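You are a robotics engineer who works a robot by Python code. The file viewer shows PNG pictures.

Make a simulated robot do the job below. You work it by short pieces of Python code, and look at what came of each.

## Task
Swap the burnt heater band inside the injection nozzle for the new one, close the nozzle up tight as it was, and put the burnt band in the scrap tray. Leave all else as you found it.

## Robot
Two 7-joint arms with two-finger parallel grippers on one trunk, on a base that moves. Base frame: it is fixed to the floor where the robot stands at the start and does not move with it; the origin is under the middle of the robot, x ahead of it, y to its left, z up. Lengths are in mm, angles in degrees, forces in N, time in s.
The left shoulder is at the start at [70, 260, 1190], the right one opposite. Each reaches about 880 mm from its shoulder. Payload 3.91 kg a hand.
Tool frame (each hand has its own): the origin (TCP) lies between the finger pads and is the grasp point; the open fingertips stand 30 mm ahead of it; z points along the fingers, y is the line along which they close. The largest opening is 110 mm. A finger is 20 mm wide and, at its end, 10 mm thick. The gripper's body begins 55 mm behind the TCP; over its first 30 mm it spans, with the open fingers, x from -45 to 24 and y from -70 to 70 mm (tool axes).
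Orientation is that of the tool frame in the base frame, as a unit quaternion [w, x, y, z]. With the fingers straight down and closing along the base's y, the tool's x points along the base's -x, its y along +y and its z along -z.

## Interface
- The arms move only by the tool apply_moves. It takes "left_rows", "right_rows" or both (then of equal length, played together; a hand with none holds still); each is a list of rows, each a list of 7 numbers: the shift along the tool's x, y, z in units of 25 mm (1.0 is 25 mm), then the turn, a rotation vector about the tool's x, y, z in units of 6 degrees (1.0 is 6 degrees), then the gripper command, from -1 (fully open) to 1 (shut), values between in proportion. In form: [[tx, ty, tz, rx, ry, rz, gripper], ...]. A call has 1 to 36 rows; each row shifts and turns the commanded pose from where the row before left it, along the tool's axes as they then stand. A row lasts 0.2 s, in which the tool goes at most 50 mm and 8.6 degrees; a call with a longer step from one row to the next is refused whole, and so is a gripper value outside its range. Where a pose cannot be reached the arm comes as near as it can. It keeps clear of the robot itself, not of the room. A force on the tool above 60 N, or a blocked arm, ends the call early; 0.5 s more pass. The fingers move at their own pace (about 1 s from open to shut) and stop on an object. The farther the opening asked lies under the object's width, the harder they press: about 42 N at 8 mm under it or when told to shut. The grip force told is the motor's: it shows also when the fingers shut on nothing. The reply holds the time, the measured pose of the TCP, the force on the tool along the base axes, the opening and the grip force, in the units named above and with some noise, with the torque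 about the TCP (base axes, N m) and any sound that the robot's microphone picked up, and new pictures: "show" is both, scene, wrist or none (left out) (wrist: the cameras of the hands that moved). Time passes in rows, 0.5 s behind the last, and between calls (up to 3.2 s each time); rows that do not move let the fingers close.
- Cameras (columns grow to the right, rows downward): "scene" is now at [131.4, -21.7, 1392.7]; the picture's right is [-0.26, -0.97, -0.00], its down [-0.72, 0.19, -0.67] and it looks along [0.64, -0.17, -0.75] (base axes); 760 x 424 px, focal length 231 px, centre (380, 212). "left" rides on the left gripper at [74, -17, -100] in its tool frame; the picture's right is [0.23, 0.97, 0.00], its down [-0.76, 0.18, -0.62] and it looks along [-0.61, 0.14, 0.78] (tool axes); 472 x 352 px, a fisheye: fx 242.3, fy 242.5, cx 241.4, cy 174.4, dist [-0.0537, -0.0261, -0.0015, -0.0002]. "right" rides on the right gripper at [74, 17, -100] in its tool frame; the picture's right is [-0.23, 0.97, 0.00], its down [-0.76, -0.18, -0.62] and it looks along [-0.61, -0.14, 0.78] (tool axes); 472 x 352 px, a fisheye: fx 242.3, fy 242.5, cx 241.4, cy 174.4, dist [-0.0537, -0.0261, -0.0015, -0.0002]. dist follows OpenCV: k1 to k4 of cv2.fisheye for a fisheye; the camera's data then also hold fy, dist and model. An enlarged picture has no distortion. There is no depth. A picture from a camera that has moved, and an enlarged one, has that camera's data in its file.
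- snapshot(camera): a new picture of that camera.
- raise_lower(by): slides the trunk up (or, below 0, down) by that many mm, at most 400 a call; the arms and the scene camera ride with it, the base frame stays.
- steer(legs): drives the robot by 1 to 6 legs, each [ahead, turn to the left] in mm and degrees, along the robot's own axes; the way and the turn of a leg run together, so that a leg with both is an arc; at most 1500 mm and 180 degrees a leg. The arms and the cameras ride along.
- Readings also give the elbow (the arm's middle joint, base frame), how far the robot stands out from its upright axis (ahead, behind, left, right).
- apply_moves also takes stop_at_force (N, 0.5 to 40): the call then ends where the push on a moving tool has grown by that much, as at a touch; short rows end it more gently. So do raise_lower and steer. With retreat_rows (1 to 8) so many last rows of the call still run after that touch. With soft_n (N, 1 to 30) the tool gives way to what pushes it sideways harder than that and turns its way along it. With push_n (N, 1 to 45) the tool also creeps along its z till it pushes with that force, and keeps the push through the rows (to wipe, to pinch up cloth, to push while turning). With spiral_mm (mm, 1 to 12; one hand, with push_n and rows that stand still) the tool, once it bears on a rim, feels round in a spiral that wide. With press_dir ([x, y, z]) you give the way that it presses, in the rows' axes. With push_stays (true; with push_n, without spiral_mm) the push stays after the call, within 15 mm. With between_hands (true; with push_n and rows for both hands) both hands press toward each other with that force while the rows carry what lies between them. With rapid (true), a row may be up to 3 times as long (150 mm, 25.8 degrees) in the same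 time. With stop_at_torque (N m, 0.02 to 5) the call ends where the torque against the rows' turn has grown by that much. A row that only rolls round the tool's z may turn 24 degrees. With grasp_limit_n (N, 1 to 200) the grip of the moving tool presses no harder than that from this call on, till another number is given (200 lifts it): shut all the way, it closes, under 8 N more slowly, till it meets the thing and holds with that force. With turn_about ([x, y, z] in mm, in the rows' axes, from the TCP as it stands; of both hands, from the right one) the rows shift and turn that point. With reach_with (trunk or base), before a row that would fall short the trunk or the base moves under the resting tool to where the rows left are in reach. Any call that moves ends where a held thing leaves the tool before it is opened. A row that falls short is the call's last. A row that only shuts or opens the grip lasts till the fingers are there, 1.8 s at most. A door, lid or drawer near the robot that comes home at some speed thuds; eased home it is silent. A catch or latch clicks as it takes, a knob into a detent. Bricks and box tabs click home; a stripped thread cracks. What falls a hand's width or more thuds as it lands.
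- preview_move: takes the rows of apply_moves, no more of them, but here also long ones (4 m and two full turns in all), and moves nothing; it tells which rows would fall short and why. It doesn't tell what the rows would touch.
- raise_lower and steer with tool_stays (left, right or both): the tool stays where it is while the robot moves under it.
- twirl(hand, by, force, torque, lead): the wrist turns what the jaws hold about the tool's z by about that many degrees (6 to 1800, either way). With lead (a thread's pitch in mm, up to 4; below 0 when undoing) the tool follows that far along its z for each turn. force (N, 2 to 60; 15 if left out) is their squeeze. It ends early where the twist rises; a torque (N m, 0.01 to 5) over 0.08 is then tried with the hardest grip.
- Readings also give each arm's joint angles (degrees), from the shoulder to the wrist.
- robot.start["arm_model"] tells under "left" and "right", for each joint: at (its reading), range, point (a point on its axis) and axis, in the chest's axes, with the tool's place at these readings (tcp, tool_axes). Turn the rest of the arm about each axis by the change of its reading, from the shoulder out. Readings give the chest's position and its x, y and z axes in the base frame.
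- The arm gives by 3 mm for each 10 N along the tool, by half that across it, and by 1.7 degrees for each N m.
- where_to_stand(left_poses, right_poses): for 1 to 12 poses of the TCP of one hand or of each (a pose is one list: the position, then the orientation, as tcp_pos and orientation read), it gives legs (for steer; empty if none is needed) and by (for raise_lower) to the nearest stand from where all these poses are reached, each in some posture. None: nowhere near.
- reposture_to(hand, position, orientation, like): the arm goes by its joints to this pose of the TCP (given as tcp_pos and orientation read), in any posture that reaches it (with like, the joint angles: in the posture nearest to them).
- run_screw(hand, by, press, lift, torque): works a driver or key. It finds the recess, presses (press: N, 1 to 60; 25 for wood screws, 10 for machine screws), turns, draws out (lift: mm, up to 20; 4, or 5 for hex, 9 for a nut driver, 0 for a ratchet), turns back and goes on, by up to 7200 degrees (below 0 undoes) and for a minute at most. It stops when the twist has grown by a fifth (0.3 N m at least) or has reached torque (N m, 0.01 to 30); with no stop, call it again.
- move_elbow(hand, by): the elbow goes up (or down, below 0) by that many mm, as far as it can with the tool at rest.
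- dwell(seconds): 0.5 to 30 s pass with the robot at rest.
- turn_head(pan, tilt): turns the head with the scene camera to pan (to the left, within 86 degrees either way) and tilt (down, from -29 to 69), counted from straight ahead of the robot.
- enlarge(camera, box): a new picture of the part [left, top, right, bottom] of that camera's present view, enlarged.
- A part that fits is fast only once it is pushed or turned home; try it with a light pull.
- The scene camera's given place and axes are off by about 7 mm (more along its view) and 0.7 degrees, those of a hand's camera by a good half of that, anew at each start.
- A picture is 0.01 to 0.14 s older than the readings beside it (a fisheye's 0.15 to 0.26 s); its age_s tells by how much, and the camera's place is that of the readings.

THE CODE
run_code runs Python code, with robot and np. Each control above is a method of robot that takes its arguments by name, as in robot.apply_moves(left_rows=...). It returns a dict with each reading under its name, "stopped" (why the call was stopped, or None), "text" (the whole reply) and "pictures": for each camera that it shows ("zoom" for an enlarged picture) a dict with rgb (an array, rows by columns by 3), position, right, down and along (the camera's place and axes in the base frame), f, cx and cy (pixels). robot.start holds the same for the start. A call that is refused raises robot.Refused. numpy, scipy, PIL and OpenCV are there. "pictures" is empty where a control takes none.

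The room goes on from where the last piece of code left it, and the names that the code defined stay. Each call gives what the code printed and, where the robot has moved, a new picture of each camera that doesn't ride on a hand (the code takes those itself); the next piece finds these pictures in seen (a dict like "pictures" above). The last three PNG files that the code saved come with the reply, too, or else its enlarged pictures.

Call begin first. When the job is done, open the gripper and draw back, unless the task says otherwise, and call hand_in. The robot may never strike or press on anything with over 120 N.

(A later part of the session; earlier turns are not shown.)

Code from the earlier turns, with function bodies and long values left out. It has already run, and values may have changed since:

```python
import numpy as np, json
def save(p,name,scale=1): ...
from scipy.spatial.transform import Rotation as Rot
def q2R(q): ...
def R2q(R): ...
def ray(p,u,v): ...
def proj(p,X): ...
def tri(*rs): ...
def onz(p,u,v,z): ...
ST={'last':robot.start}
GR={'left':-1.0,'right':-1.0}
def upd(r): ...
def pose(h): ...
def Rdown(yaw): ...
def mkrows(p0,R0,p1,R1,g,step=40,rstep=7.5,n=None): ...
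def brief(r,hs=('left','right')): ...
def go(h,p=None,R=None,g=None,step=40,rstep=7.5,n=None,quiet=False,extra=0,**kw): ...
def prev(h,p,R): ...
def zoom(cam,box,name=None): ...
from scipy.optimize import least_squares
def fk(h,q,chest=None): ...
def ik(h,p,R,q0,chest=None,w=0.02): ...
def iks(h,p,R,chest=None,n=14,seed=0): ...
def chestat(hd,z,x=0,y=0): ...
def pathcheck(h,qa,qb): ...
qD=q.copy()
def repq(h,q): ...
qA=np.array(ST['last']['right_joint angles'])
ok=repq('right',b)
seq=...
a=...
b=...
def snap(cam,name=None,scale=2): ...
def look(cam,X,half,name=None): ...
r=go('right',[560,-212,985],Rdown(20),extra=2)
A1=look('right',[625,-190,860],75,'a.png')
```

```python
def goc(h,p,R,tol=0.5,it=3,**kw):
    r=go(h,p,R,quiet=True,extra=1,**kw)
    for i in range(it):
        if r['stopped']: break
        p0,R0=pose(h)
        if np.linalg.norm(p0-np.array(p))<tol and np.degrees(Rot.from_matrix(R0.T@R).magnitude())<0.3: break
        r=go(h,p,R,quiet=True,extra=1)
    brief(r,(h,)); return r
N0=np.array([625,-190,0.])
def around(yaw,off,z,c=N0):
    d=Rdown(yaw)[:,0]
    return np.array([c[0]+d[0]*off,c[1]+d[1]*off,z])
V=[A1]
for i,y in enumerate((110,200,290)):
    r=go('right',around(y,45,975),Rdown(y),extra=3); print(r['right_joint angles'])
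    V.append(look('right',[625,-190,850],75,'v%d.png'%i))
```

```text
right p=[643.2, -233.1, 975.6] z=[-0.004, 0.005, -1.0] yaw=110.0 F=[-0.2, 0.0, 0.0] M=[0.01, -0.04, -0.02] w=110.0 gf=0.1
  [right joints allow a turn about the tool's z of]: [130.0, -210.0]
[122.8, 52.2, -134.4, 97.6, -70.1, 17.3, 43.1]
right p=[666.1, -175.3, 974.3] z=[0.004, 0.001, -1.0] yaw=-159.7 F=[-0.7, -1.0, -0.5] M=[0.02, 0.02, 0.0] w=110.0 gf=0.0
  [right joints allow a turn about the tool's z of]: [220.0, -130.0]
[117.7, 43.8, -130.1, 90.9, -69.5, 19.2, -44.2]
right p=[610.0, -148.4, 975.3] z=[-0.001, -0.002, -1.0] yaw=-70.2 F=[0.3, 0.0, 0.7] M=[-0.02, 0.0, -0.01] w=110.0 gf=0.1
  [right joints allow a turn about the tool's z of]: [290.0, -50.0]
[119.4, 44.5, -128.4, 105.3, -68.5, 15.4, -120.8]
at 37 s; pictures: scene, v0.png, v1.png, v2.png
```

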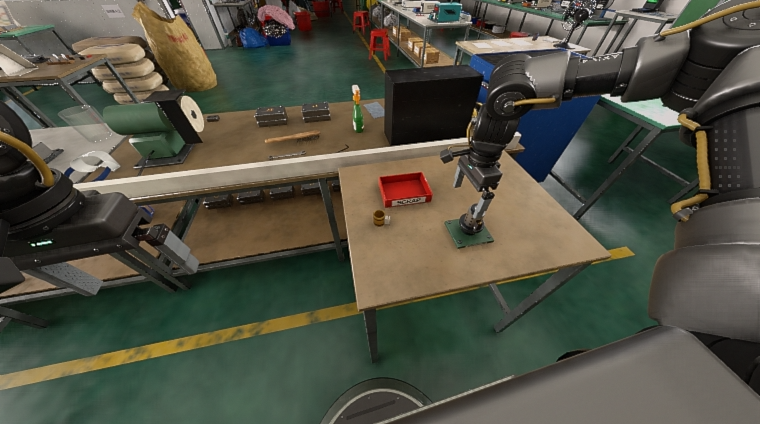

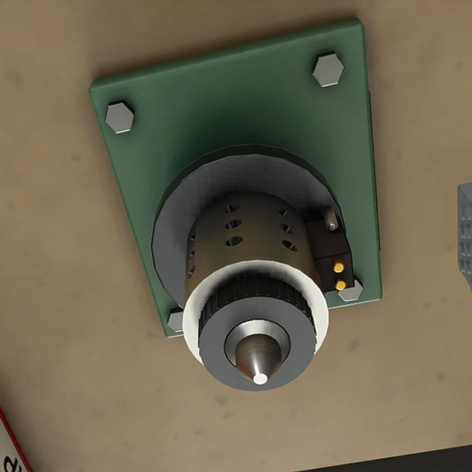

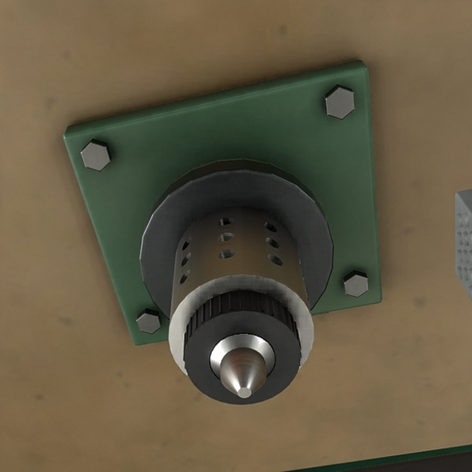

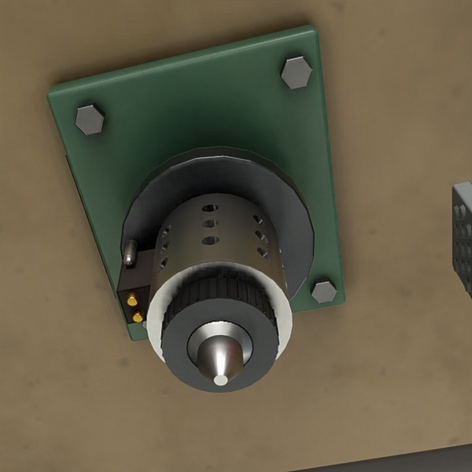

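```python
obs=[(0,'FR',93,118),(0,'FL',326,68),(0,'BR',143,272),(0,'BL',344,236),(0,'tip',236,350),(0,'tR',205,195),(0,'tL',226,191),(0,'pR',187,173),(0,'pL',241,162),
(1,'FR',328,70),(1,'BR',119,118),(1,'tip',260,379),(1,'tR',339,267.5),(1,'tL',341,286),(1,'pR',333,226),
(2,'BL',95,156),(2,'BR',340,102),(2,'FL',148,323),(2,'FR',356,286),(2,'tip',244,393),
(3,'FL',90,120),(3,'BL',296,72),(3,'BR',323,292),(3,'tip',221,380),(3,'tL',132,300),(3,'tR',138,318),(3,'pL',129,261)]
def corr(p,c):
    C=np.stack([p['right'],p['down'],p['along']],1); U,_,Vt=np.linalg.svd(C); C=U@Vt
    q=dict(p); q['position']=np.array(p['position'])+C@c[:3]
    C2=C@Rot.from_rotvec(np.radians(c[3:6])).as_matrix()
    q['right'],q['down'],q['along']=C2.T; return q
def bundle(V,obs):
    names=sorted({o[1] for o in obs})
    X0=np.array([tri(*[ray(V[o[0]],o[2],o[3]) for o in obs if o[1]==n])[0] for n in names])
    def f(x):
        c=x[:6]; X=x[6:6+X0.size].reshape(-1,3); e=x[6+X0.size:].reshape(-1,6)
        Vc=[corr(v,c+e[i]) for i,v in enumerate(V)]
        res=[proj(Vc[i],X[names.index(n)])[0]-[u,v] for i,n,u,v in obs]
        return np.r_[np.concatenate(res)/0.7,c[:3]/3,c[3:]/0.4,(e[:,:3]/0.3).ravel(),(e[:,3:]/0.08).ravel()]
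    s=least_squares(f,np.r_[np.zeros(6),X0.ravel(),np.zeros(6*len(V))])
    sd=np.sqrt(np.diag(np.linalg.inv(s.jac.T@s.jac)))
    print('cam',s.x[:6],'sd',sd[:6],'rms px',0.7*np.sqrt(np.mean(s.fun[:2*len(obs)]**2)))
    X=s.x[6:6+X0.size].reshape(-1,3)
    for i,n in enumerate(names): print(n,X[i],sd[6+3*i:9+3*i],'raw',X0[i])
    print(s.x[6+X0.size:].reshape(-1,6))
    return s.x[:6],dict(zip(names,X))
CR,PT=bundle(V,obs)
print('bolt centre',np.mean([PT[k] for k in('FR','FL','BR','BL')],0))
for a,b in(('FR','FL'),('BR','BL'),('tR','tL'),('pR','pL'),('FR','BR'),('FL','BL')):
    d=PT[b]-PT[a]; print(a,b,np.linalg.norm(d).round(1),np.degrees(np.arctan2(d[1],d[0])).round(1))
```

```text
cam [ 0.59  2.07  1.45  0.06 -0.27 -0.43] sd [0.87 2.6  2.75 0.23 0.24 0.29] rms px 0.37879751634804226
BL [ 640.99 -135.15  820.22] [0.63 1.13 5.91] raw [ 642.19 -133.99  815.92]
BR [ 671.81 -222.41  820.24] [1.06 0.74 5.91] raw [ 672.41 -223.    816.03]
FL [ 568.72 -160.79  820.59] [1.01 0.73 5.84] raw [ 568.58 -159.82  816.04]
FR [ 599.23 -247.94  820.85] [0.6  1.1  5.84] raw [ 598.33 -248.96  817.59]
pL [ 589.11 -192.25  865.85] [0.64 0.36 5.04] raw [ 589.04 -191.11  862.09]
pR [ 595.22 -210.43  866.26] [0.55 0.48 5.04] raw [ 593.84 -210.49  864.26]
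tL [ 591.8  -197.52  882.54] [0.58 0.33 4.77] raw [ 590.96 -196.86  879.37]
tR [ 594.16 -204.23  882.67] [0.55 0.38 4.77] raw [ 593.33 -203.7   879.47]
tip [ 620.2  -191.51  928.2 ] [0.24 0.24 4.13] raw [ 620.05 -191.41  925.54]
[[ 0.16 -0.24  0.02  0.04  0.   -0.02]
 [-0.17 -0.16  0.03  0.06 -0.06  0.03]
 [-0.13 -0.04  0.26 -0.04 -0.03 -0.02]
 [ 0.14  0.46 -0.29 -0.06  0.08 -0.01]]
bolt centre [ 620.19 -191.57  820.47]
FR FL 92.3 109.3
BR BL 92.5 109.4
tR tL 7.1 109.3
pR pL 19.2 108.6
FR BR 76.9 19.4
FL BL 76.7 19.5
at 37 s; pictures: none, as the robot has not moved
```

```python
N0=np.array([620.2,-191.5,0.]); YN=19.4
def Rtilt(yaw,t): return Rdown(yaw)@Rot.from_euler('y',-t,degrees=True).as_matrix()
print(Rtilt(110,30)[:,2])
go('right',around(200,45,1000,N0),Rdown(200))
go('right',around(110,100,1000,N0),Rdown(110))
pS=around(110,115,915,N0); prev('right',pS,Rtilt(110,35))
q0=np.array(ST['last']['right_joint angles'])
print(ik('right',pS,Rtilt(110,35),q0)); print(ik('right',around(20,115,915,N0),Rtilt(20,35),q0))
```

```text
[-0.17  0.47 -0.87]
right p=[661.2, -174.5, 1001.6] z=[0.002, 0.0, -1.0] yaw=-159.7 F=[-0.2, 0.7, 0.0] M=[0.01, -0.01, 0.01] w=110.0 gf=0.1
  [right joints allow a turn about the tool's z of]: [220.0, -130.0]
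right p=[653.9, -285.6, 999.9] z=[-0.003, -0.0, -1.0] yaw=110.0 F=[-0.4, -0.3, -0.1] M=[0.03, -0.01, -0.01] w=110.0 gf=0.1
  [right joints allow a turn about the tool's z of]: [140.0, -200.0]
every row is in reach
(array([ 101.39,   63.48, -121.95,   66.84,  -66.43,   47.79,    9.13]), np.float64(0.02732510177666322), np.float64(17.57029790073142))
(array([ 124.78,   77.2 , -147.  ,  144.  ,  -48.54,  -42.76,  141.96]), np.float64(5.303414295372862), np.float64(2.842170943040401e-14))
at 43 s; pictures: scene
```

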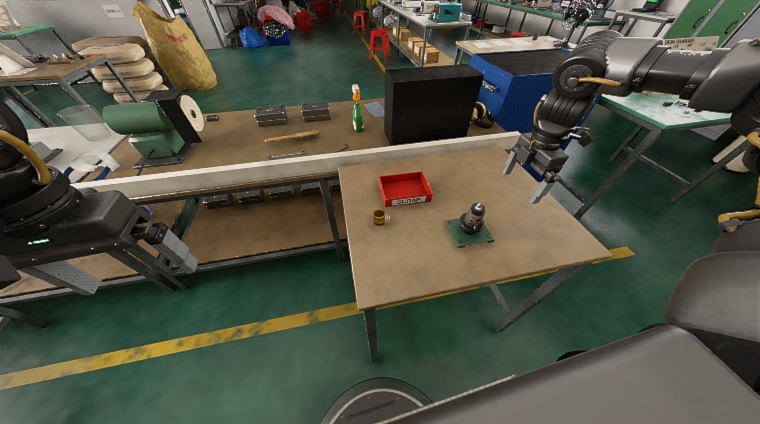

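```python
r=go('right',pS,Rtilt(110,35),extra=3,step=25)
V.append(look('right',[620,-191.5,868],75,'v4.png'))
save(V[-1],'v4.png',2)
r=go('right',around(110,90,960,N0),Rtilt(110,-0),extra=0,step=25)
r=go('right',around(110,0,1060,N0),Rtilt(110,-20),extra=3,step=25)
V.append(look('right',[620,-191.5,860],60))
save(V[-1],'v5.png',2)
for v in V[-2:]:
    print({k:(proj(corr(v,CR),x)[0]*2).round(0).tolist() for k,x in PT.items()})
```

```text
right p=[660.5, -297.8, 914.8] z=[-0.196, 0.541, -0.818] yaw=109.8 F=[0.2, -0.2, -0.6] M=[0.01, -0.03, -0.04] w=110.0 gf=0.0
  [right joints allow a turn about the tool's z of]: [170.0, -190.0]
right p=[650.7, -276.7, 960.0] z=[0.002, -0.004, -1.0] yaw=110.1 F=[-0.4, -0.2, 0.1] M=[-0.05, 0.01, 0.0] w=110.0 gf=0.1
  [right joints allow a turn about the tool's z of]: [140.0, -210.0]
right p=[619.6, -191.9, 1060.9] z=[0.122, -0.324, -0.938] yaw=110.0 F=[0.0, -0.7, 0.4] M=[-0.02, 0.0, 0.0] w=110.0 gf=0.0
  [right joints allow a turn about the tool's z of]: [110.0, -230.0]
{'BL': [284.0, 379.0], 'BR': [142.0, 138.0], 'FL': [633.0, 311.0], 'FR': [630.0, 31.0], 'pL': [628.0, 452.0], 'pR': [629.0, 413.0], 'tL': [640.0, 530.0], 'tR': [640.0, 518.0], 'tip': [513.0, 817.0]}
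{'BL': [335.0, 721.0], 'BR': [240.0, 272.0], 'FL': [696.0, 657.0], 'FR': [629.0, 187.0], 'pL': [640.0, 518.0], 'pR': [625.0, 408.0], 'tL': [635.0, 497.0], 'tR': [629.0, 454.0], 'tip': [449.0, 546.0]}
at 48 s; pictures: scene, v4.png, v5.png
```

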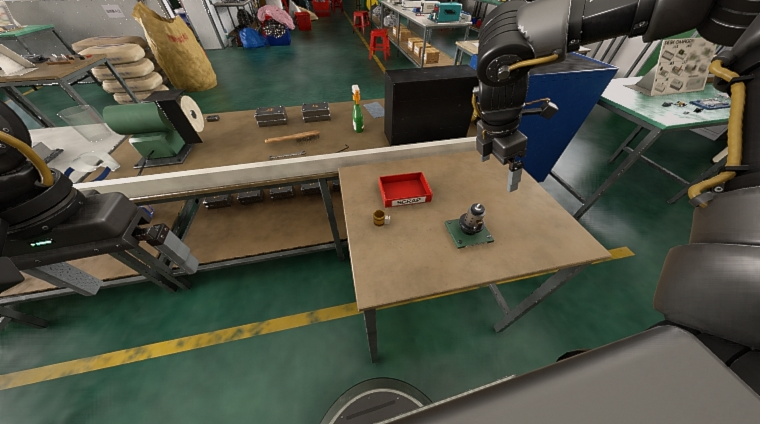

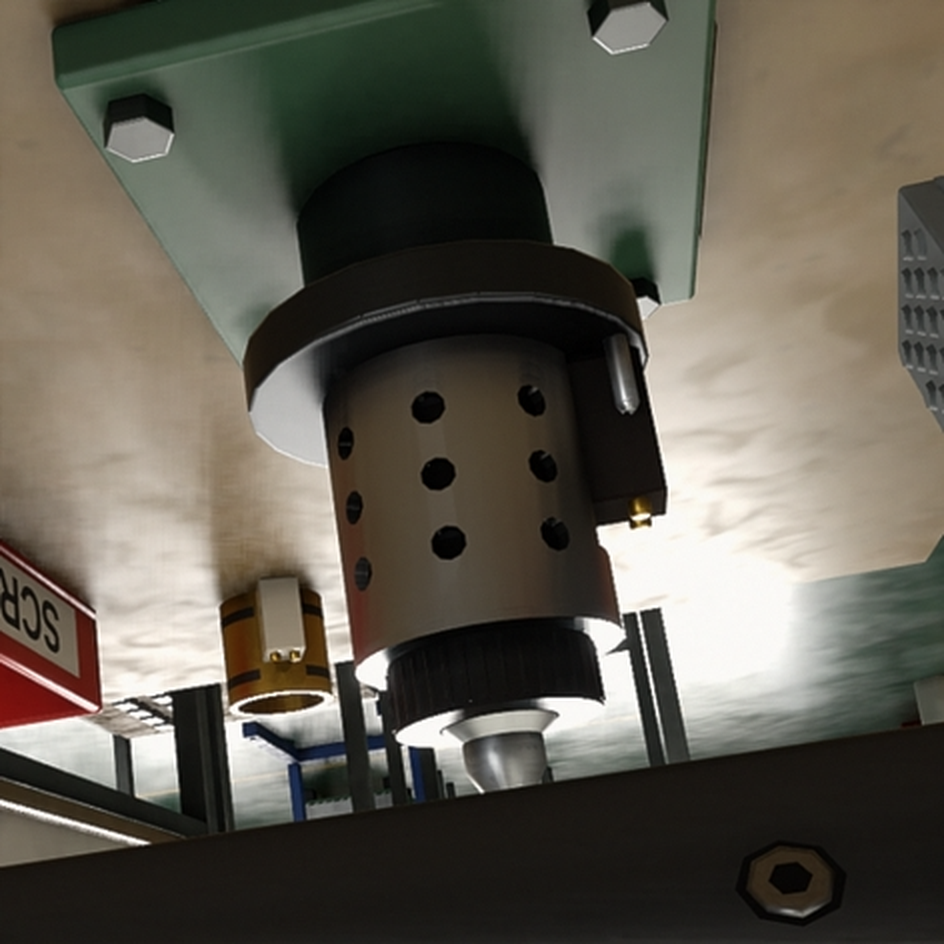

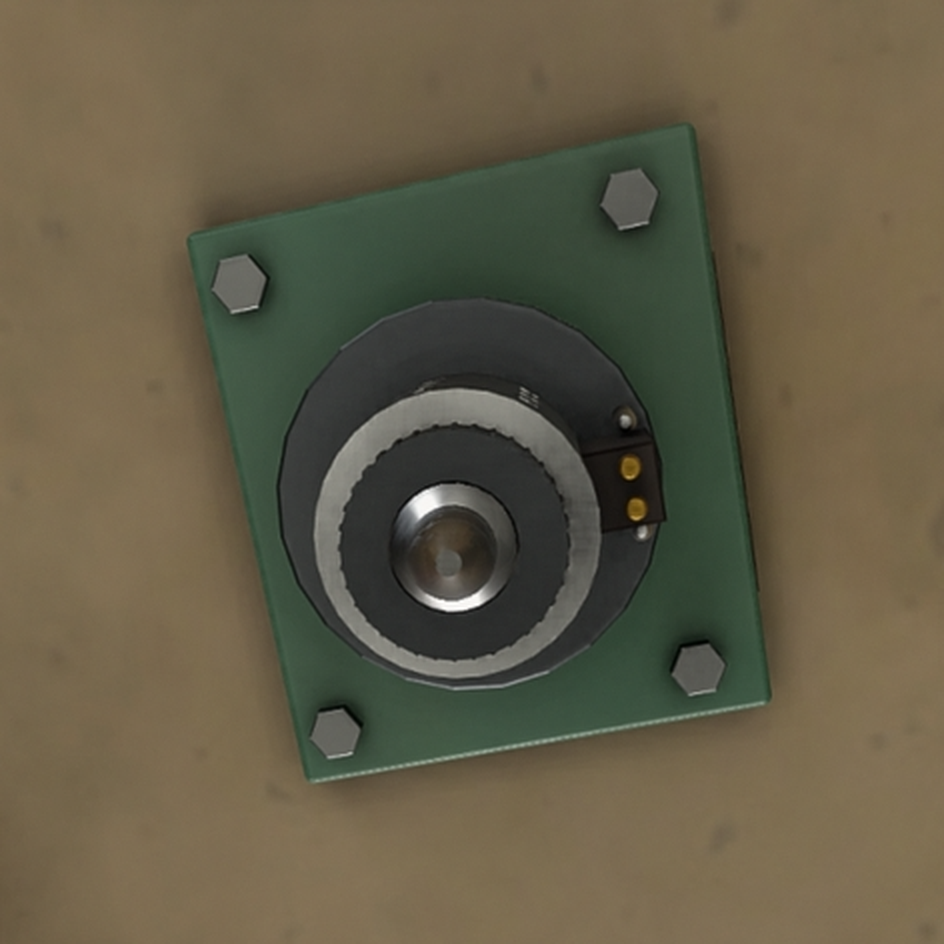

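```python
def h2(u,v): return ((u+0.5)/2-0.5,(v+0.5)/2-0.5)
obs+=[(4,'BR',*h2(139,139)),(4,'FR',*h2(629,28)),(4,'tR',*h2(641,514)),(4,'pR',*h2(628,411)),
(5,'BR',*h2(239,283)),(5,'FR',*h2(629,200)),(5,'BL',*h2(335,733)),(5,'FL',*h2(698,669)),(5,'tip',*h2(449,562)),(5,'tR',*h2(631,467)),(5,'tL',*h2(637,510)),(5,'pR',*h2(626,421)),(5,'pL',*h2(643,533))]
CR,PT=bundle(V,obs)
N0=np.mean([PT[k] for k in('FR','FL','BR','BL')],0); print(N0); N0[2]=0
def cyl(p,u,v,r,c=N0):
    # near hit of the ray with the upright cylinder
    o,d=ray(p,u,v); a=d[:2]@d[:2]; b=2*d[:2]@(o[:2]-c[:2]); cc=(o[:2]-c[:2])@(o[:2]-c[:2])-r*r
    t=(-b-np.sqrt(b*b-4*a*cc))/2/a; return o+t*d
def sil(p,u,v,c=N0):
    o,d=ray(p,u,v); t=(c[:2]-o[:2])@d[:2]/(d[:2]@d[:2]); X=o+t*d; return round(float(np.linalg.norm(X[:2]-c[:2])),2),round(float(X[2]),2)
v4=corr(V[4],CR)
for n,uv in dict(shroudL=(340,540),shroudR=(610,590),nutL=(390,700),nutR=(601,680),nutTopL=(394,737),nutTopR=(605,704),shTopL=(356,678),shTopR=(625,636),flL=(245,400),flR=(645,335),coneL=(442,730),coneR=(560,714),tipL=(463,750),tipR=(545,740)).items(): print(n,sil(v4,*h2(*uv)))
```

```text
cam [ 0.64  0.79 -1.11 -0.   -0.34 -0.31] sd [0.58 0.9  2.13 0.12 0.16 0.21] rms px 0.37830510482141977
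BL [ 641.56 -134.02  817.41] [0.42 0.52 0.96] raw [ 641.58 -133.92  816.1 ]
BR [ 672.66 -222.81  817.74] [0.5  0.44 0.83] raw [ 671.83 -222.8   816.9 ]
FL [ 567.92 -159.93  817.81] [0.49 0.43 0.94] raw [ 567.87 -159.7   816.3 ]
FR [ 598.81 -248.56  817.94] [0.41 0.51 0.84] raw [ 597.93 -248.68  817.86]
pL [ 588.41 -191.87  863.98] [0.34 0.29 0.93] raw [ 588.08 -191.13  863.04]
pR [ 594.77 -210.49  864.14] [0.32 0.32 0.86] raw [ 593.69 -210.35  864.08]
tL [ 591.29 -197.39  880.6 ] [0.32 0.27 0.91] raw [ 590.66 -196.93  879.49]
tR [ 593.63 -204.25  880.62] [0.31 0.29 0.89] raw [ 592.89 -203.8   879.92]
tip [ 620.23 -191.33  926.96] [0.21 0.22 1.07] raw [ 619.86 -191.33  925.55]
[[ 0.25 -0.23 -0.03  0.02  0.03 -0.01]
 [-0.22  0.02  0.11 -0.01 -0.08  0.01]
 [-0.19  0.06  0.29 -0.07 -0.06 -0.03]
 [ 0.19  0.53 -0.34 -0.09  0.09 -0.  ]
 [-0.02 -0.13 -0.07  0.04 -0.01  0.03]
 [ 0.01 -0.25  0.04  0.11  0.01 -0.01]]
[ 620.24 -191.33  817.72]
shroudL (22.51, 875.83)
shroudR (22.2, 892.25)
nutL (17.53, 905.25)
nutR (18.04, 907.22)
nutTopL (17.68, 911.62)
nutTopR (17.99, 911.34)
shTopL (22.76, 900.8)
shTopR (23.25, 900.6)
flL (36.3, 847.99)
flR (36.26, 848.31)
coneL (9.53, 911.46)
coneR (10.39, 911.71)
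tipL (6.53, 915.29)
tipR (7.22, 915.64)
at 48 s; pictures: none, as the robot has not moved
```

```python
B0=np.array([627,93,0.])
VB=[]
go('right',[620,-100,1020],Rdown(110))
for i,(y,off,z) in enumerate(((110,50,930),(30,50,930),(200,20,930))):
    r=go('right',around(y,off,z,B0),Rdown(y),extra=3); print(r['right_joint angles'])
    VB.append(look('right',[627,90,825],55)); save(VB[-1],'b%d.png'%i,2)
    if i==1: WB=snap('right')
```

```text
right p=[621.3, -100.5, 1021.3] z=[-0.004, 0.005, -1.0] yaw=110.0 F=[0.6, 0.3, -1.0] M=[0.0, -0.04, 0.01] w=110.0 gf=0.1
  [right joints allow a turn about the tool's z of]: [110.0, -230.0]
right p=[645.1, 47.2, 928.5] z=[-0.0, 0.003, -1.0] yaw=110.0 F=[-0.2, -0.4, -0.7] M=[-0.01, 0.01, -0.03] w=110.0 gf=0.1
  [right joints allow a turn about the tool's z of]: [110.0, -240.0]
[106.2, 15.8, -125.1, 77.4, -63.0, 21.7, 64.2]
right p=[582.6, 66.4, 929.2] z=[0.005, -0.003, -1.0] yaw=30.0 F=[0.3, -0.4, -0.3] M=[0.0, 0.01, 0.03] w=110.0 gf=0.2
  [right joints allow a turn about the tool's z of]: [20.0, -340.0]
[102.3, 17.6, -111.0, 88.8, -73.3, 11.8, 152.9]
right p=[644.7, 100.2, 929.9] z=[-0.002, -0.0, -1.0] yaw=-160.0 F=[0.3, 0.3, 0.3] M=[-0.03, -0.02, -0.01] w=110.0 gf=0.1
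  [right joints allow a turn about the tool's z of]: [210.0, -160.0]
[105.4, 6.7, -127.4, 67.4, -62.1, 27.4, -25.4]
at 60 s; pictures: scene, b0.png, b1.png, b2.png
```

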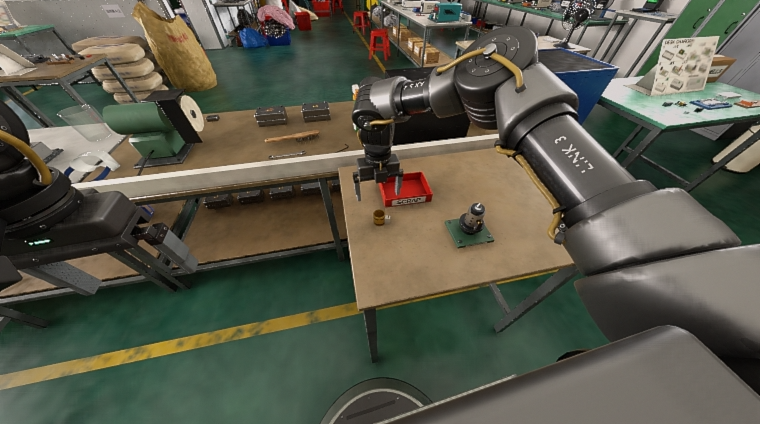

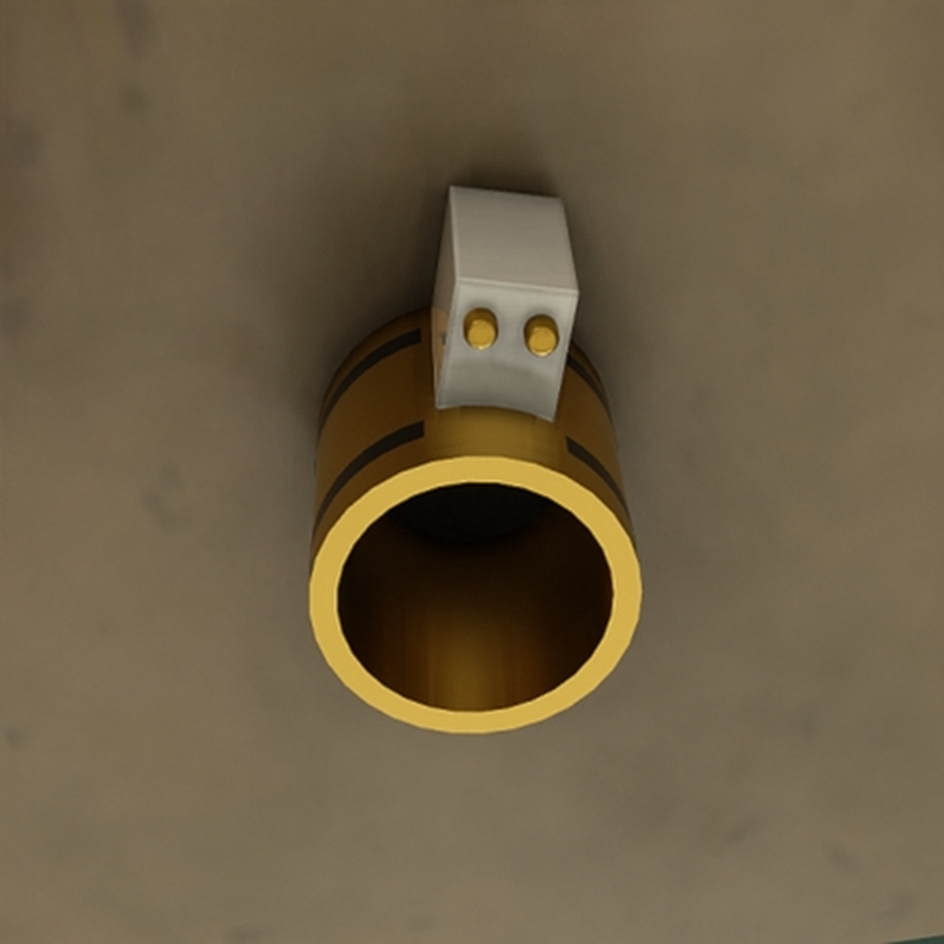

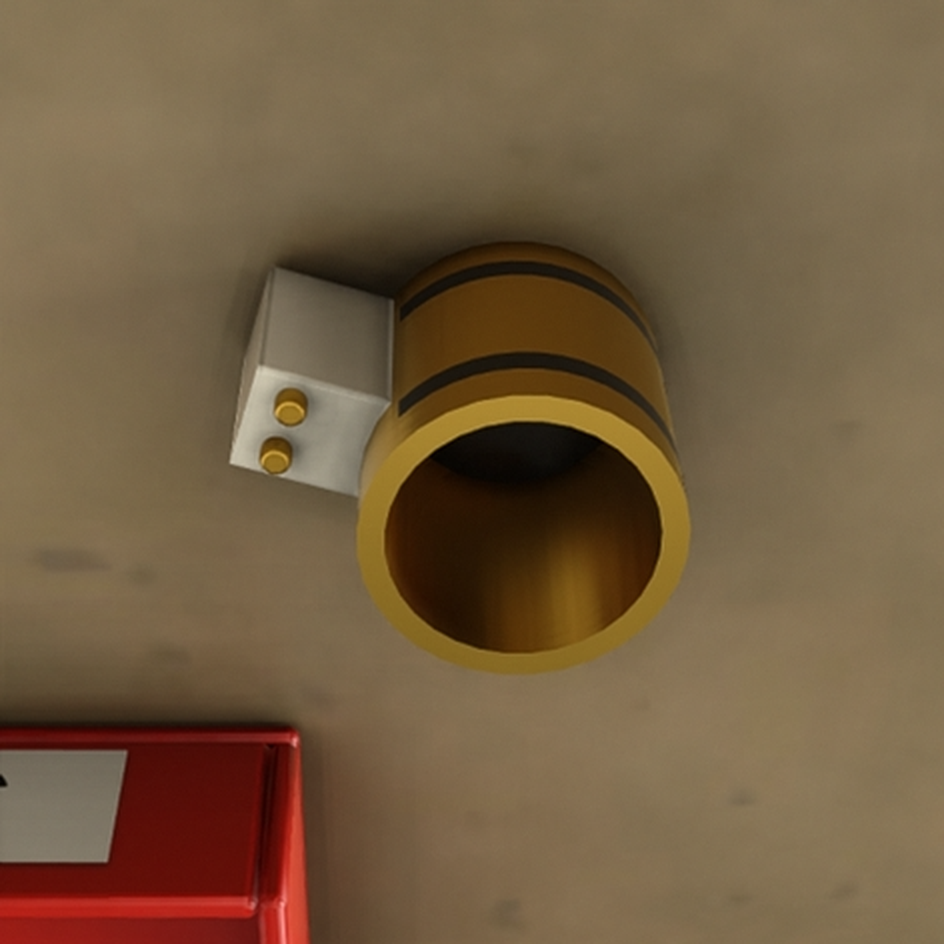

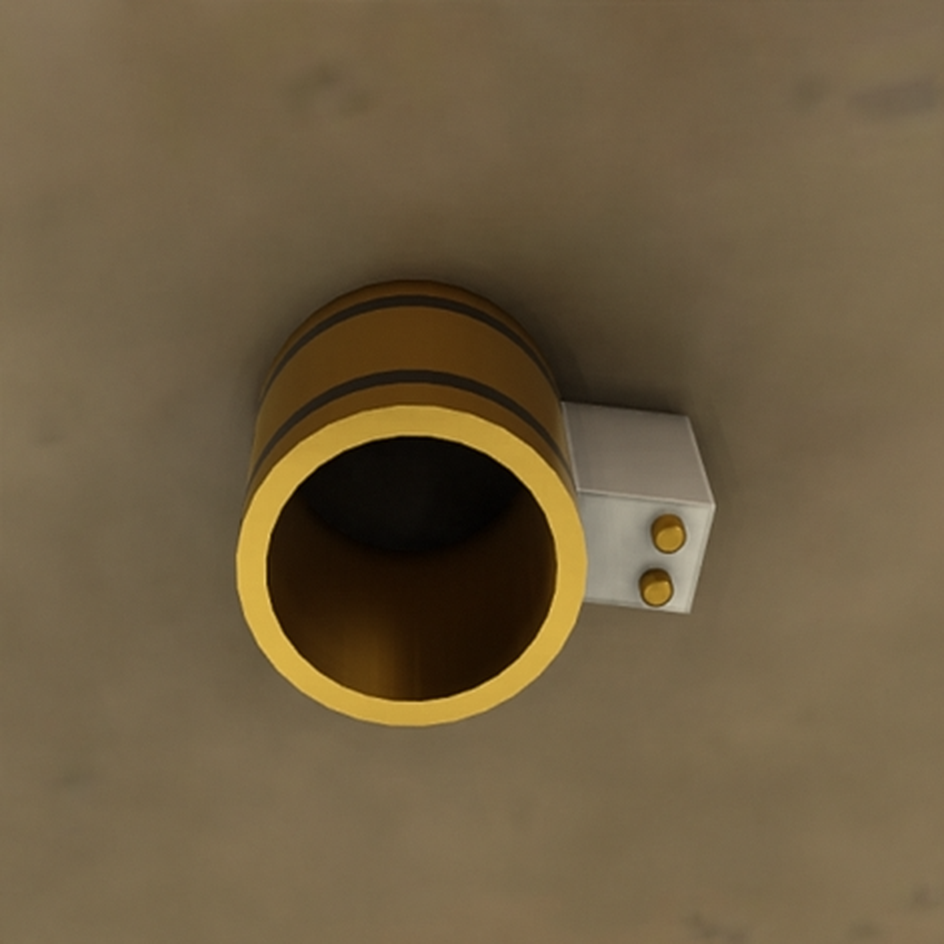

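```python
VBc=[corr(v,CR) for v in VB]
def tr(Vs,uvs): return tri(*[ray(v,*h2(*uv)) for v,uv in zip(Vs,uvs) if uv is not None])
t1=tr(VBc,[(480,334),(291,411),(657,591)]); t2=tr(VBc,[(541,341),(275,461),(669,537)])
c1=tr(VBc,[(456,281),(260,366),(691,612)]); c2=tr(VBc,[(579,293),(230,462),(715,505)])
b1=tr(VBc,[(450,186),(276,267),None]); b2=tr(VBc,[(562,199),None,(690,416)])
for n,x in zip('t1 t2 c1 c2 b1 b2'.split(),(t1,t2,c1,c2,b1,b2)): print(n,x)
def fitcirc(Vs,ptss,x0,half=True):
    def f(x):
        res=[]
        for v,pts in zip(Vs,ptss):
            for uv in pts:
                X=onz(v,*(h2(*uv) if half else uv),x[2]); res.append(np.hypot(X[0]-x[0],X[1]-x[1])-x[3])
        return np.array(res)
    s=least_squares(f,x0); return s.x,np.abs(s.fun).max()
print('outer',fitcirc(VBc,[[(309,597),(642,595),(478,456),(475,734)],[(357,538),(691,530),(522,394),(525,675)],[(236,567),(588,567),(410,404),(412,727)]],[627,93,840,18]))
print('inner',fitcirc(VBc,[[(337,597),(613,595),(478,482),(475,712)],[(385,538),(663,530),(522,421),(525,653)],[(266,567),(557,567),(410,436),(412,701)]],[627,93,840,15]))
r=go('right',[700,-20,1000],Rdown(60),extra=2)
WT=snap('right','w.png')
```

```text
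t1 (array([624.26,  67.15, 829.56]), [5.2, 2.7, 3.4])
t2 (array([625.9 ,  66.56, 831.61]), [3.0, 1.4, 2.3])
c1 (array([623.51,  62.45, 826.79]), [9.3, 4.6, 5.9])
c2 (array([626.63,  61.37, 830.44]), [6.9, 2.6, 5.3])
b1 (array([629.41,  66.39, 783.01]), [4.0, 4.0])
b2 (array([623.45,  62.42, 796.01]), [5.4, 5.4])
outer (array([624.66,  96.06, 839.72,  19.37]), np.float64(1.3238850371250273))
inner (array([624.68,  96.09, 839.68,  16.03]), np.float64(1.3183900347889121))
right p=[699.3, -18.9, 997.9] z=[-0.001, 0.002, -1.0] yaw=59.8 F=[0.0, 0.7, -0.7] M=[0.01, 0.01, 0.01] w=110.0 gf=0.0
  [right joints allow a turn about the tool's z of]: [80.0, -280.0]
at 64 s; pictures: scene, w.png
```

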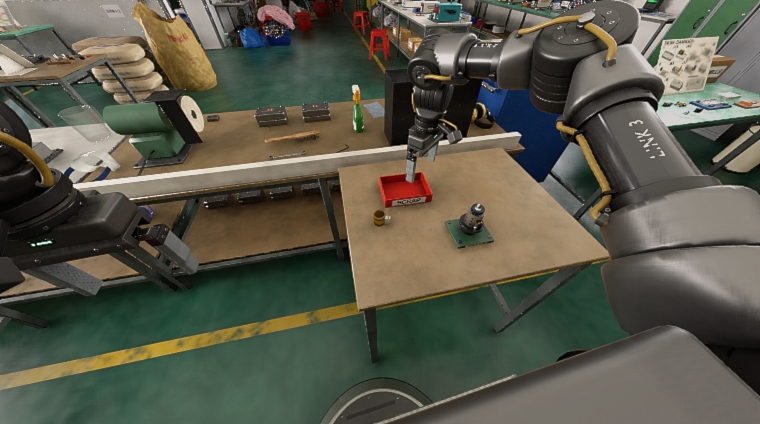

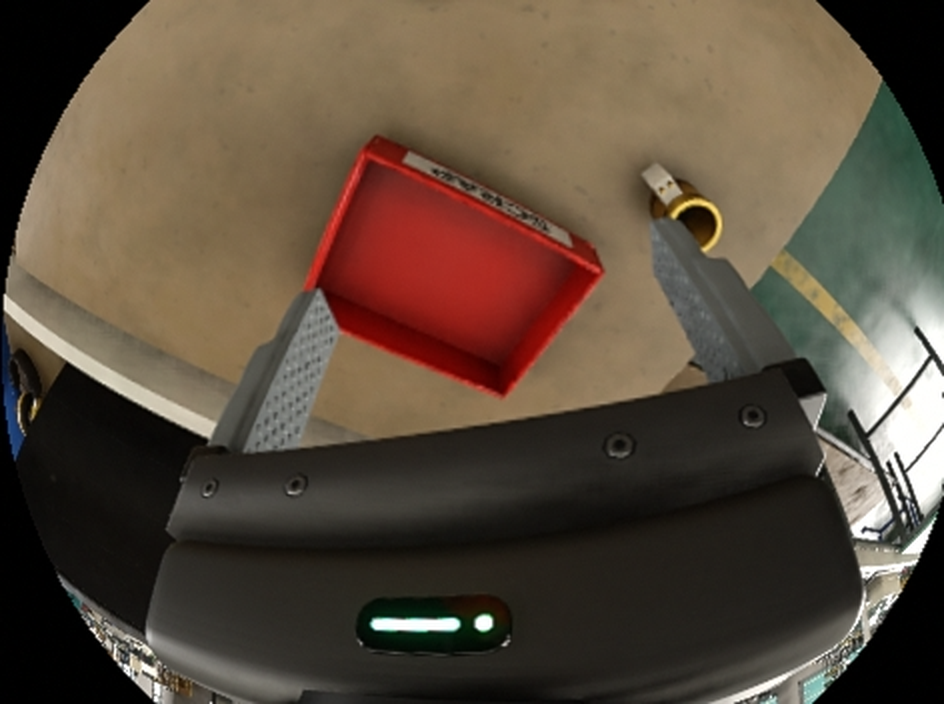

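```python
t1=tr(VBc,[(541,341),(291,411),(657,591)]); t2=tr(VBc,[(480,334),(275,461),(669,537)])
c1=tr(VBc,[(579,293),(260,366),(691,612)]); c2=tr(VBc,[(456,281),(230,462),(715,505)])
b1=tr(VBc,[(562,199),(276,267),None]); b2=tr(VBc,[(450,186),None,(690,416)])
for n,x in zip('t1 t2 c1 c2 b1 b2'.split(),(t1,t2,c1,c2,b1,b2)): print(n,x)
P=[[(309,597),(642,595),(478,456),(475,734)],[(357,538),(691,530),(522,394),(525,675)],[(236,567),(588,567),(410,404),(412,727)]]
for v,pts in zip(VBc,P):
    X=np.array([onz(v,*h2(*uv),839.7) for uv in pts]); print(X.mean(0),np.linalg.norm(X-X.mean(0),axis=1))
wt=corr(WT,CR)
TC=np.array([onz(wt,*h2(*uv),833) for uv in((365,148),(604,271),(503,399),(303,293))]); print(TC,TC.mean(0))
S=seen['scene']; print([onz(S,*uv,833) for uv in((383,190),(433,186))])
```

```text
t1 (array([621.63,  66.87, 830.39]), [1.3, 1.1, 0.7])
t2 (array([628.52,  66.88, 830.49]), [1.2, 1.1, 0.8])
c1 (array([618.24,  61.92, 828.09]), [1.1, 0.9, 0.6])
c2 (array([631.84,  62.06, 827.97]), [1.2, 1.1, 0.7])
b1 (array([618.76,  62.32, 800.79]), [0.7, 0.7])
b2 (array([632.46,  62.2 , 803.71]), [0.6, 0.6])
[625.83  96.29 839.7 ] [19.39 19.24 18.94 19.84]
[623.63  94.9  839.7 ] [19.15 19.14 18.74 19.83]
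[624.43  96.51 839.7 ] [19.39 19.47 19.04 19.99]
[[743.06 -73.64 833.  ]
 [693.42  84.86 833.  ]
 [816.41 124.88 833.  ]
 [850.52 -40.77 833.  ]] [775.85  23.83 833.  ]
[array([729.21,  96.83, 833.  ]), array([773.46, -79.7 , 833.  ])]
at 64 s; pictures: none, as the robot has not moved
```

```python
PN=np.array([635,-440,0.]); PS=np.array([700,-355,0.])
go('right',[650,-250,1020],Rdown(70),quiet=True)
r=go('right',[PN[0],PN[1],900],Rdown(60),g=1.0,extra=6); print(r['right_joint angles'])
W2=snap('right','w.png')
r=go('right',[PN[0],PN[1],845],Rdown(60),extra=2)
r=go('right',[PN[0],PN[1],820],Rdown(60),step=1,stop_at_force=3)
print(r['text'])
```

```text
right p=[633.1, -440.0, 898.1] z=[-0.001, -0.003, -1.0] yaw=60.3 F=[-0.7, 0.5, 0.0] M=[-0.01, 0.01, 0.03] w=0.0 gf=31.9
  [right joints allow a turn about the tool's z of]: [110.0, -230.0]
[114.9, 74.0, -131.9, 81.4, -73.4, 9.2, 58.1]
right p=[637.4, -440.4, 846.6] z=[0.003, -0.001, -1.0] yaw=60.0 F=[0.5, -0.7, 0.3] M=[-0.02, 0.03, 0.0] w=0.0 gf=32.7
  [right joints allow a turn about the tool's z of]: [110.0, -230.0]
STOPPED: stopped in row 18 (right hand): the force on the tool changed by as much as was asked; the commanded pose now lies on the row's line, as far along as the tool got
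right p=[636.0, -437.5, 830.8] z=[0.003, -0.001, -1.0] yaw=60.0 F=[0.0, 0.3, 0.5] M=[0.0, -0.01, -0.01] w=0.0 gf=32.1
  [right joints allow a turn about the tool's z of]: [110.0, -230.0]
clock: 73.5
left_tcp_pos: [238.7, 368.6, 1122.9]
left_orientation: [0.0, -0.194, 0.981, -0.001]
left_force: [0.2, 0.3, -0.3]
left_moment: [-0.03, 0.02, 0.0]
left_gripper_width: 110.1
left_gripper_force: 0.1
left_joint angles: [129.9, 42.1, -92.2, 137.8, -83.8, 38.1, -172.7]
left_elbow: [96.1, 568.8, 1376.0]
right_tcp_pos: [636.0, -437.5, 830.8]
right_orientation: [0.001, -0.5, 0.866, -0.001]
right_force: [0.0, 0.3, 0.5]
right_moment: [0.0, -0.01, -0.01]
right_gripper_width: 0.0
right_gripper_force: 32.1
right_joint angles: [99.6, 73.0, -124.4, 78.4, -65.6, 7.5, 58.5]
right_elbow: [425.5, -491.7, 1183.6]
right joints allow a turn about the tool's z of: [110.0, -230.0]
trunk travel left (down, up): [-692.0, 248.0]
robot x, y, heading: [-0.1, 0.2, 22.2]
stands out: [476.0, 284.0, 557.0, 705.0]
chest position: [-0.7, -0.9, 1182.2]
chest axes: [[0.9256, 0.3784, 0.0], [-0.3784, 0.9256, 0.0001], [0.0001, -0.0001, 1.0]]
head pan, tilt: [-14.9, 48.3]
stopped in row 18 (right hand): the force on the tool changed by as much as was asked; the commanded pose now lies on the row's line, as far along as the tool got
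at 73 s; pictures: scene, w.png
```

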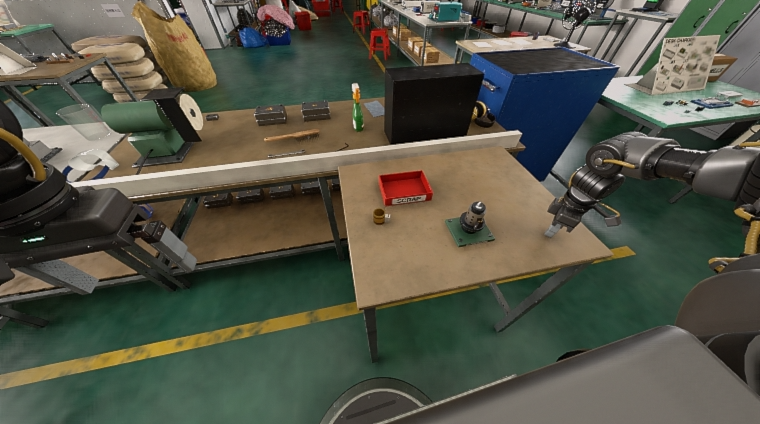

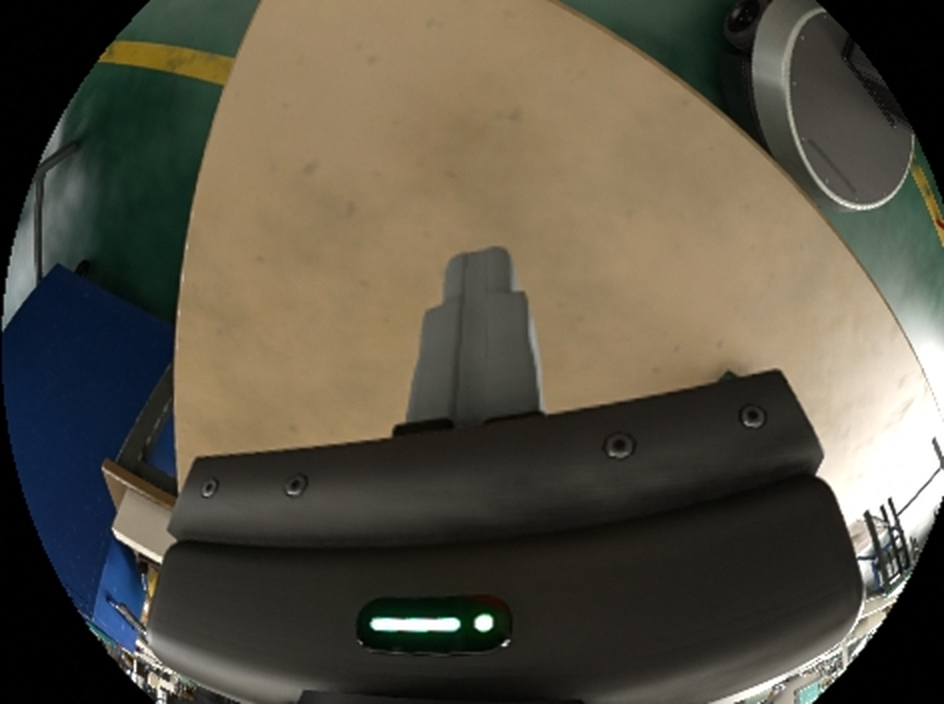

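```python
def rows(h,rw,show=True,**kw):
    r=upd(robot.apply_moves(**{h+'_rows':[[float(x) for x in a] for a in rw]},**kw))
    if show: brief(r,(h,))
    return r
def pr(r,t=''): print(t,r['right_tcp_pos'],r['right_joint angles'],r['chest position'],r['clock'])
g=1.0
pr(rows('right',[[0,0,-0.2,0,0,0,g]]*5,False),'up25')
pr(rows('right',[[0,0,0,0,0,0,g]]*3,False),'hold')
pr(rows('right',[[0,0,-1,0,0,0,g]]*3,False),'up75')
pr(rows('right',[[0,0,0,0,0,0,g]]*3,False),'hold')
pr(upd(robot.dwell(seconds=1)),'dwell')
for i in range(5): pr(rows('right',[[0,0,0.08,0,0,0,g]]*5,False),'down10')
pr(rows('right',[[0,0,0,0,0,0,g]]*3,False),'hold')
for i in range(3): pr(rows('right',[[0.02,0,0,0,0,0,g]]*2,False),'x+1')
for i in range(3): pr(rows('right',[[-0.02,0,0,0,0,0,g]]*2,False),'x-1')
```

```text
up25 [635.7, -437.8, 855.9] [103.2, 74.2, -123.0, 79.6, -70.5, 6.9, 58.0] [-0.6, -0.8, 1182.3] 74.8
hold [635.8, -437.8, 855.6] [103.2, 74.1, -123.0, 79.6, -70.5, 6.9, 58.0] [-0.6, -0.9, 1182.3] 75.5
up75 [638.2, -438.9, 930.4] [112.0, 75.0, -119.5, 79.8, -82.9, 6.8, 56.1] [-0.2, 0.0, 1190.1] 76.6
hold [637.7, -438.9, 928.0] [111.9, 74.9, -119.5, 79.5, -82.9, 7.0, 56.0] [0.1, -0.1, 1190.1] 77.3
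dwell [637.6, -438.9, 928.0] [111.9, 74.9, -119.5, 79.5, -82.9, 7.0, 56.0] [0.0, -0.1, 1190.1] 78.3
down10 [636.0, -437.7, 920.8] [110.6, 75.2, -119.6, 80.1, -81.6, 6.8, 56.5] [0.1, -0.1, 1190.1] 79.6
down10 [636.6, -439.0, 909.4] [108.9, 75.0, -119.7, 79.9, -79.8, 6.7, 56.7] [0.0, -0.1, 1190.1] 80.9
down10 [634.2, -439.1, 900.8] [107.4, 75.2, -119.8, 80.3, -78.2, 6.5, 57.0] [0.0, -0.1, 1190.1] 82.2
down10 [635.5, -439.3, 891.3] [105.8, 74.9, -119.9, 79.8, -76.4, 6.6, 57.0] [-0.1, -0.1, 1190.1] 83.7
down10 [636.2, -438.1, 880.8] [104.1, 74.6, -120.0, 79.4, -74.6, 6.7, 57.1] [0.0, -0.2, 1190.1] 85.0
hold [636.2, -438.0, 881.1] [104.1, 74.6, -120.0, 79.4, -74.7, 6.6, 57.1] [0.0, -0.1, 1190.1] 85.7
x+1 [635.8, -438.1, 879.8] [104.1, 74.8, -120.0, 79.5, -74.7, 6.6, 57.0] [0.0, -0.1, 1190.1] 86.3
x+1 [634.4, -439.8, 880.7] [104.3, 75.0, -119.9, 79.7, -74.8, 6.5, 57.0] [-0.1, -0.1, 1190.1] 87.1
x+1 [633.8, -440.2, 879.8] [104.2, 75.1, -119.9, 79.7, -74.8, 6.4, 56.8] [0.1, -0.1, 1190.1] 87.7
x-1 [634.8, -439.8, 879.9] [104.1, 74.9, -119.9, 79.5, -74.7, 6.5, 56.9] [0.1, -0.1, 1190.1] 88.3
x-1 [635.9, -439.3, 879.7] [104.0, 74.7, -119.9, 79.2, -74.6, 6.6, 56.8] [0.0, -0.1, 1190.1] 88.9
x-1 [636.5, -439.5, 880.4] [104.0, 74.7, -119.8, 79.4, -74.8, 6.6, 57.0] [-0.1, -0.1, 1190.1] 89.5
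at 90 s; pictures: scene
```

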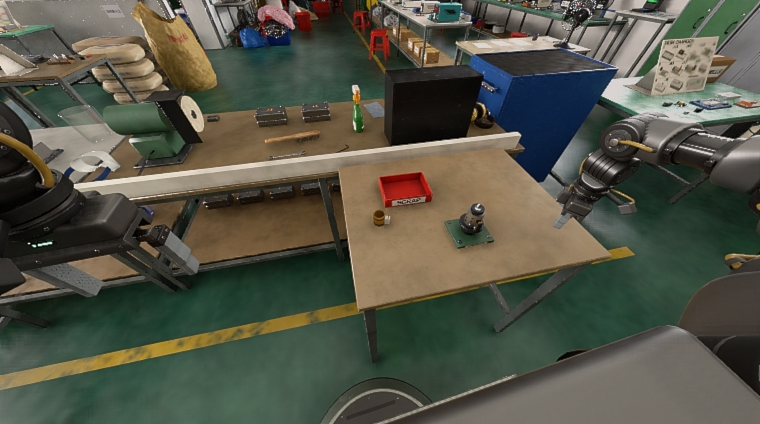

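```python
CMD={'right':[np.array([635.9,-438.8,880.4]),pose('right')[1]],'left':list(pose('left'))}
def integ(h,rw):
    p,R=CMD[h]; p=p.copy()
    for a in rw:
        p=p+R@np.array(a[:3])*25; R=R@Rot.from_rotvec(np.radians(np.array(a[3:6])*6)).as_matrix()
    CMD[h]=[p,R]
def blend(h,k):
    p,R=CMD[h]; pm,Rm=pose(h)
    CMD[h]=[p+k*(pm-p),R@Rot.from_rotvec(k*Rot.from_matrix(R.T@Rm).as_rotvec()).as_matrix()]
def sync(h): CMD[h]=list(pose(h))
def rows(h,rw,show=True,k=0.2,**kw):
    rw=[[float(x) for x in a] for a in rw]
    r=upd(robot.apply_moves(**{h+'_rows':rw},**kw)); GR[h]=rw[-1][6]
    integ(h,rw)
    short=any('out of reach' in key for key in r)
    if r['stopped'] or short or 'push_n' in kw or 'soft_n' in kw or np.linalg.norm(CMD[h][0]-pose(h)[0])>8: sync(h)
    else: blend(h,k)
    if show or r['stopped'] or short: brief(r,(h,))
    return r
def go(h,p=None,R=None,g=None,step=35,rstep=7.5,n=None,quiet=False,extra=1,k=0.2,**kw):
    p0,R0=CMD[h]
    p=p0 if p is None else np.array(p,float); R=R0 if R is None else R
    if g is not None: GR[h]=g
    rw=mkrows(p0,R0,p,R,GR[h],step,rstep,n)+[[0,0,0,0,0,0,GR[h]]]*extra
    for i in range(0,len(rw),36):
        last=i+36>=len(rw)
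        r=rows(h,rw[i:i+36],show=(last and not quiet),k=k if last else 0,**kw)
        if r['stopped']: break
    return r
def gw(w): return 1-2*w/110.
def at(c,z): return np.array([c[0],c[1],z*1.])
go('right',[650,-400,940],Rdown(70),quiet=True)
go('right',[630,-300,1000],Rdown(90),g=gw(60),quiet=True)
r=go('right',at(N0,985),Rdown(109.4),extra=2); print(r['right_joint angles'])
r=go('right',at(N0,960),Rdown(109.4),extra=2,step=10); print(r['right_joint angles'])
A=look('right',at(N0,915),70); save(A,'a.png',2)
W=snap('right','w.png')
```

```text
right p=[618.8, -191.3, 985.5] z=[0.001, 0.004, -1.0] yaw=109.2 F=[-0.1, 0.3, 0.2] M=[0.01, 0.01, 0.03] w=60.0 gf=0.1
  [right joints allow a turn about the tool's z of]: [120.0, -220.0]
[119.2, 50.9, -124.8, 103.7, -74.7, 14.7, 52.3]
right p=[620.3, -191.4, 960.0] z=[0.002, 0.003, -1.0] yaw=109.1 F=[0.6, 0.5, 0.7] M=[0.0, 0.0, 0.01] w=60.0 gf=0.1
  [right joints allow a turn about the tool's z of]: [120.0, -220.0]
[115.9, 51.2, -124.9, 103.4, -72.5, 12.2, 52.3]
at 95 s; pictures: scene, a.png, w.png
```

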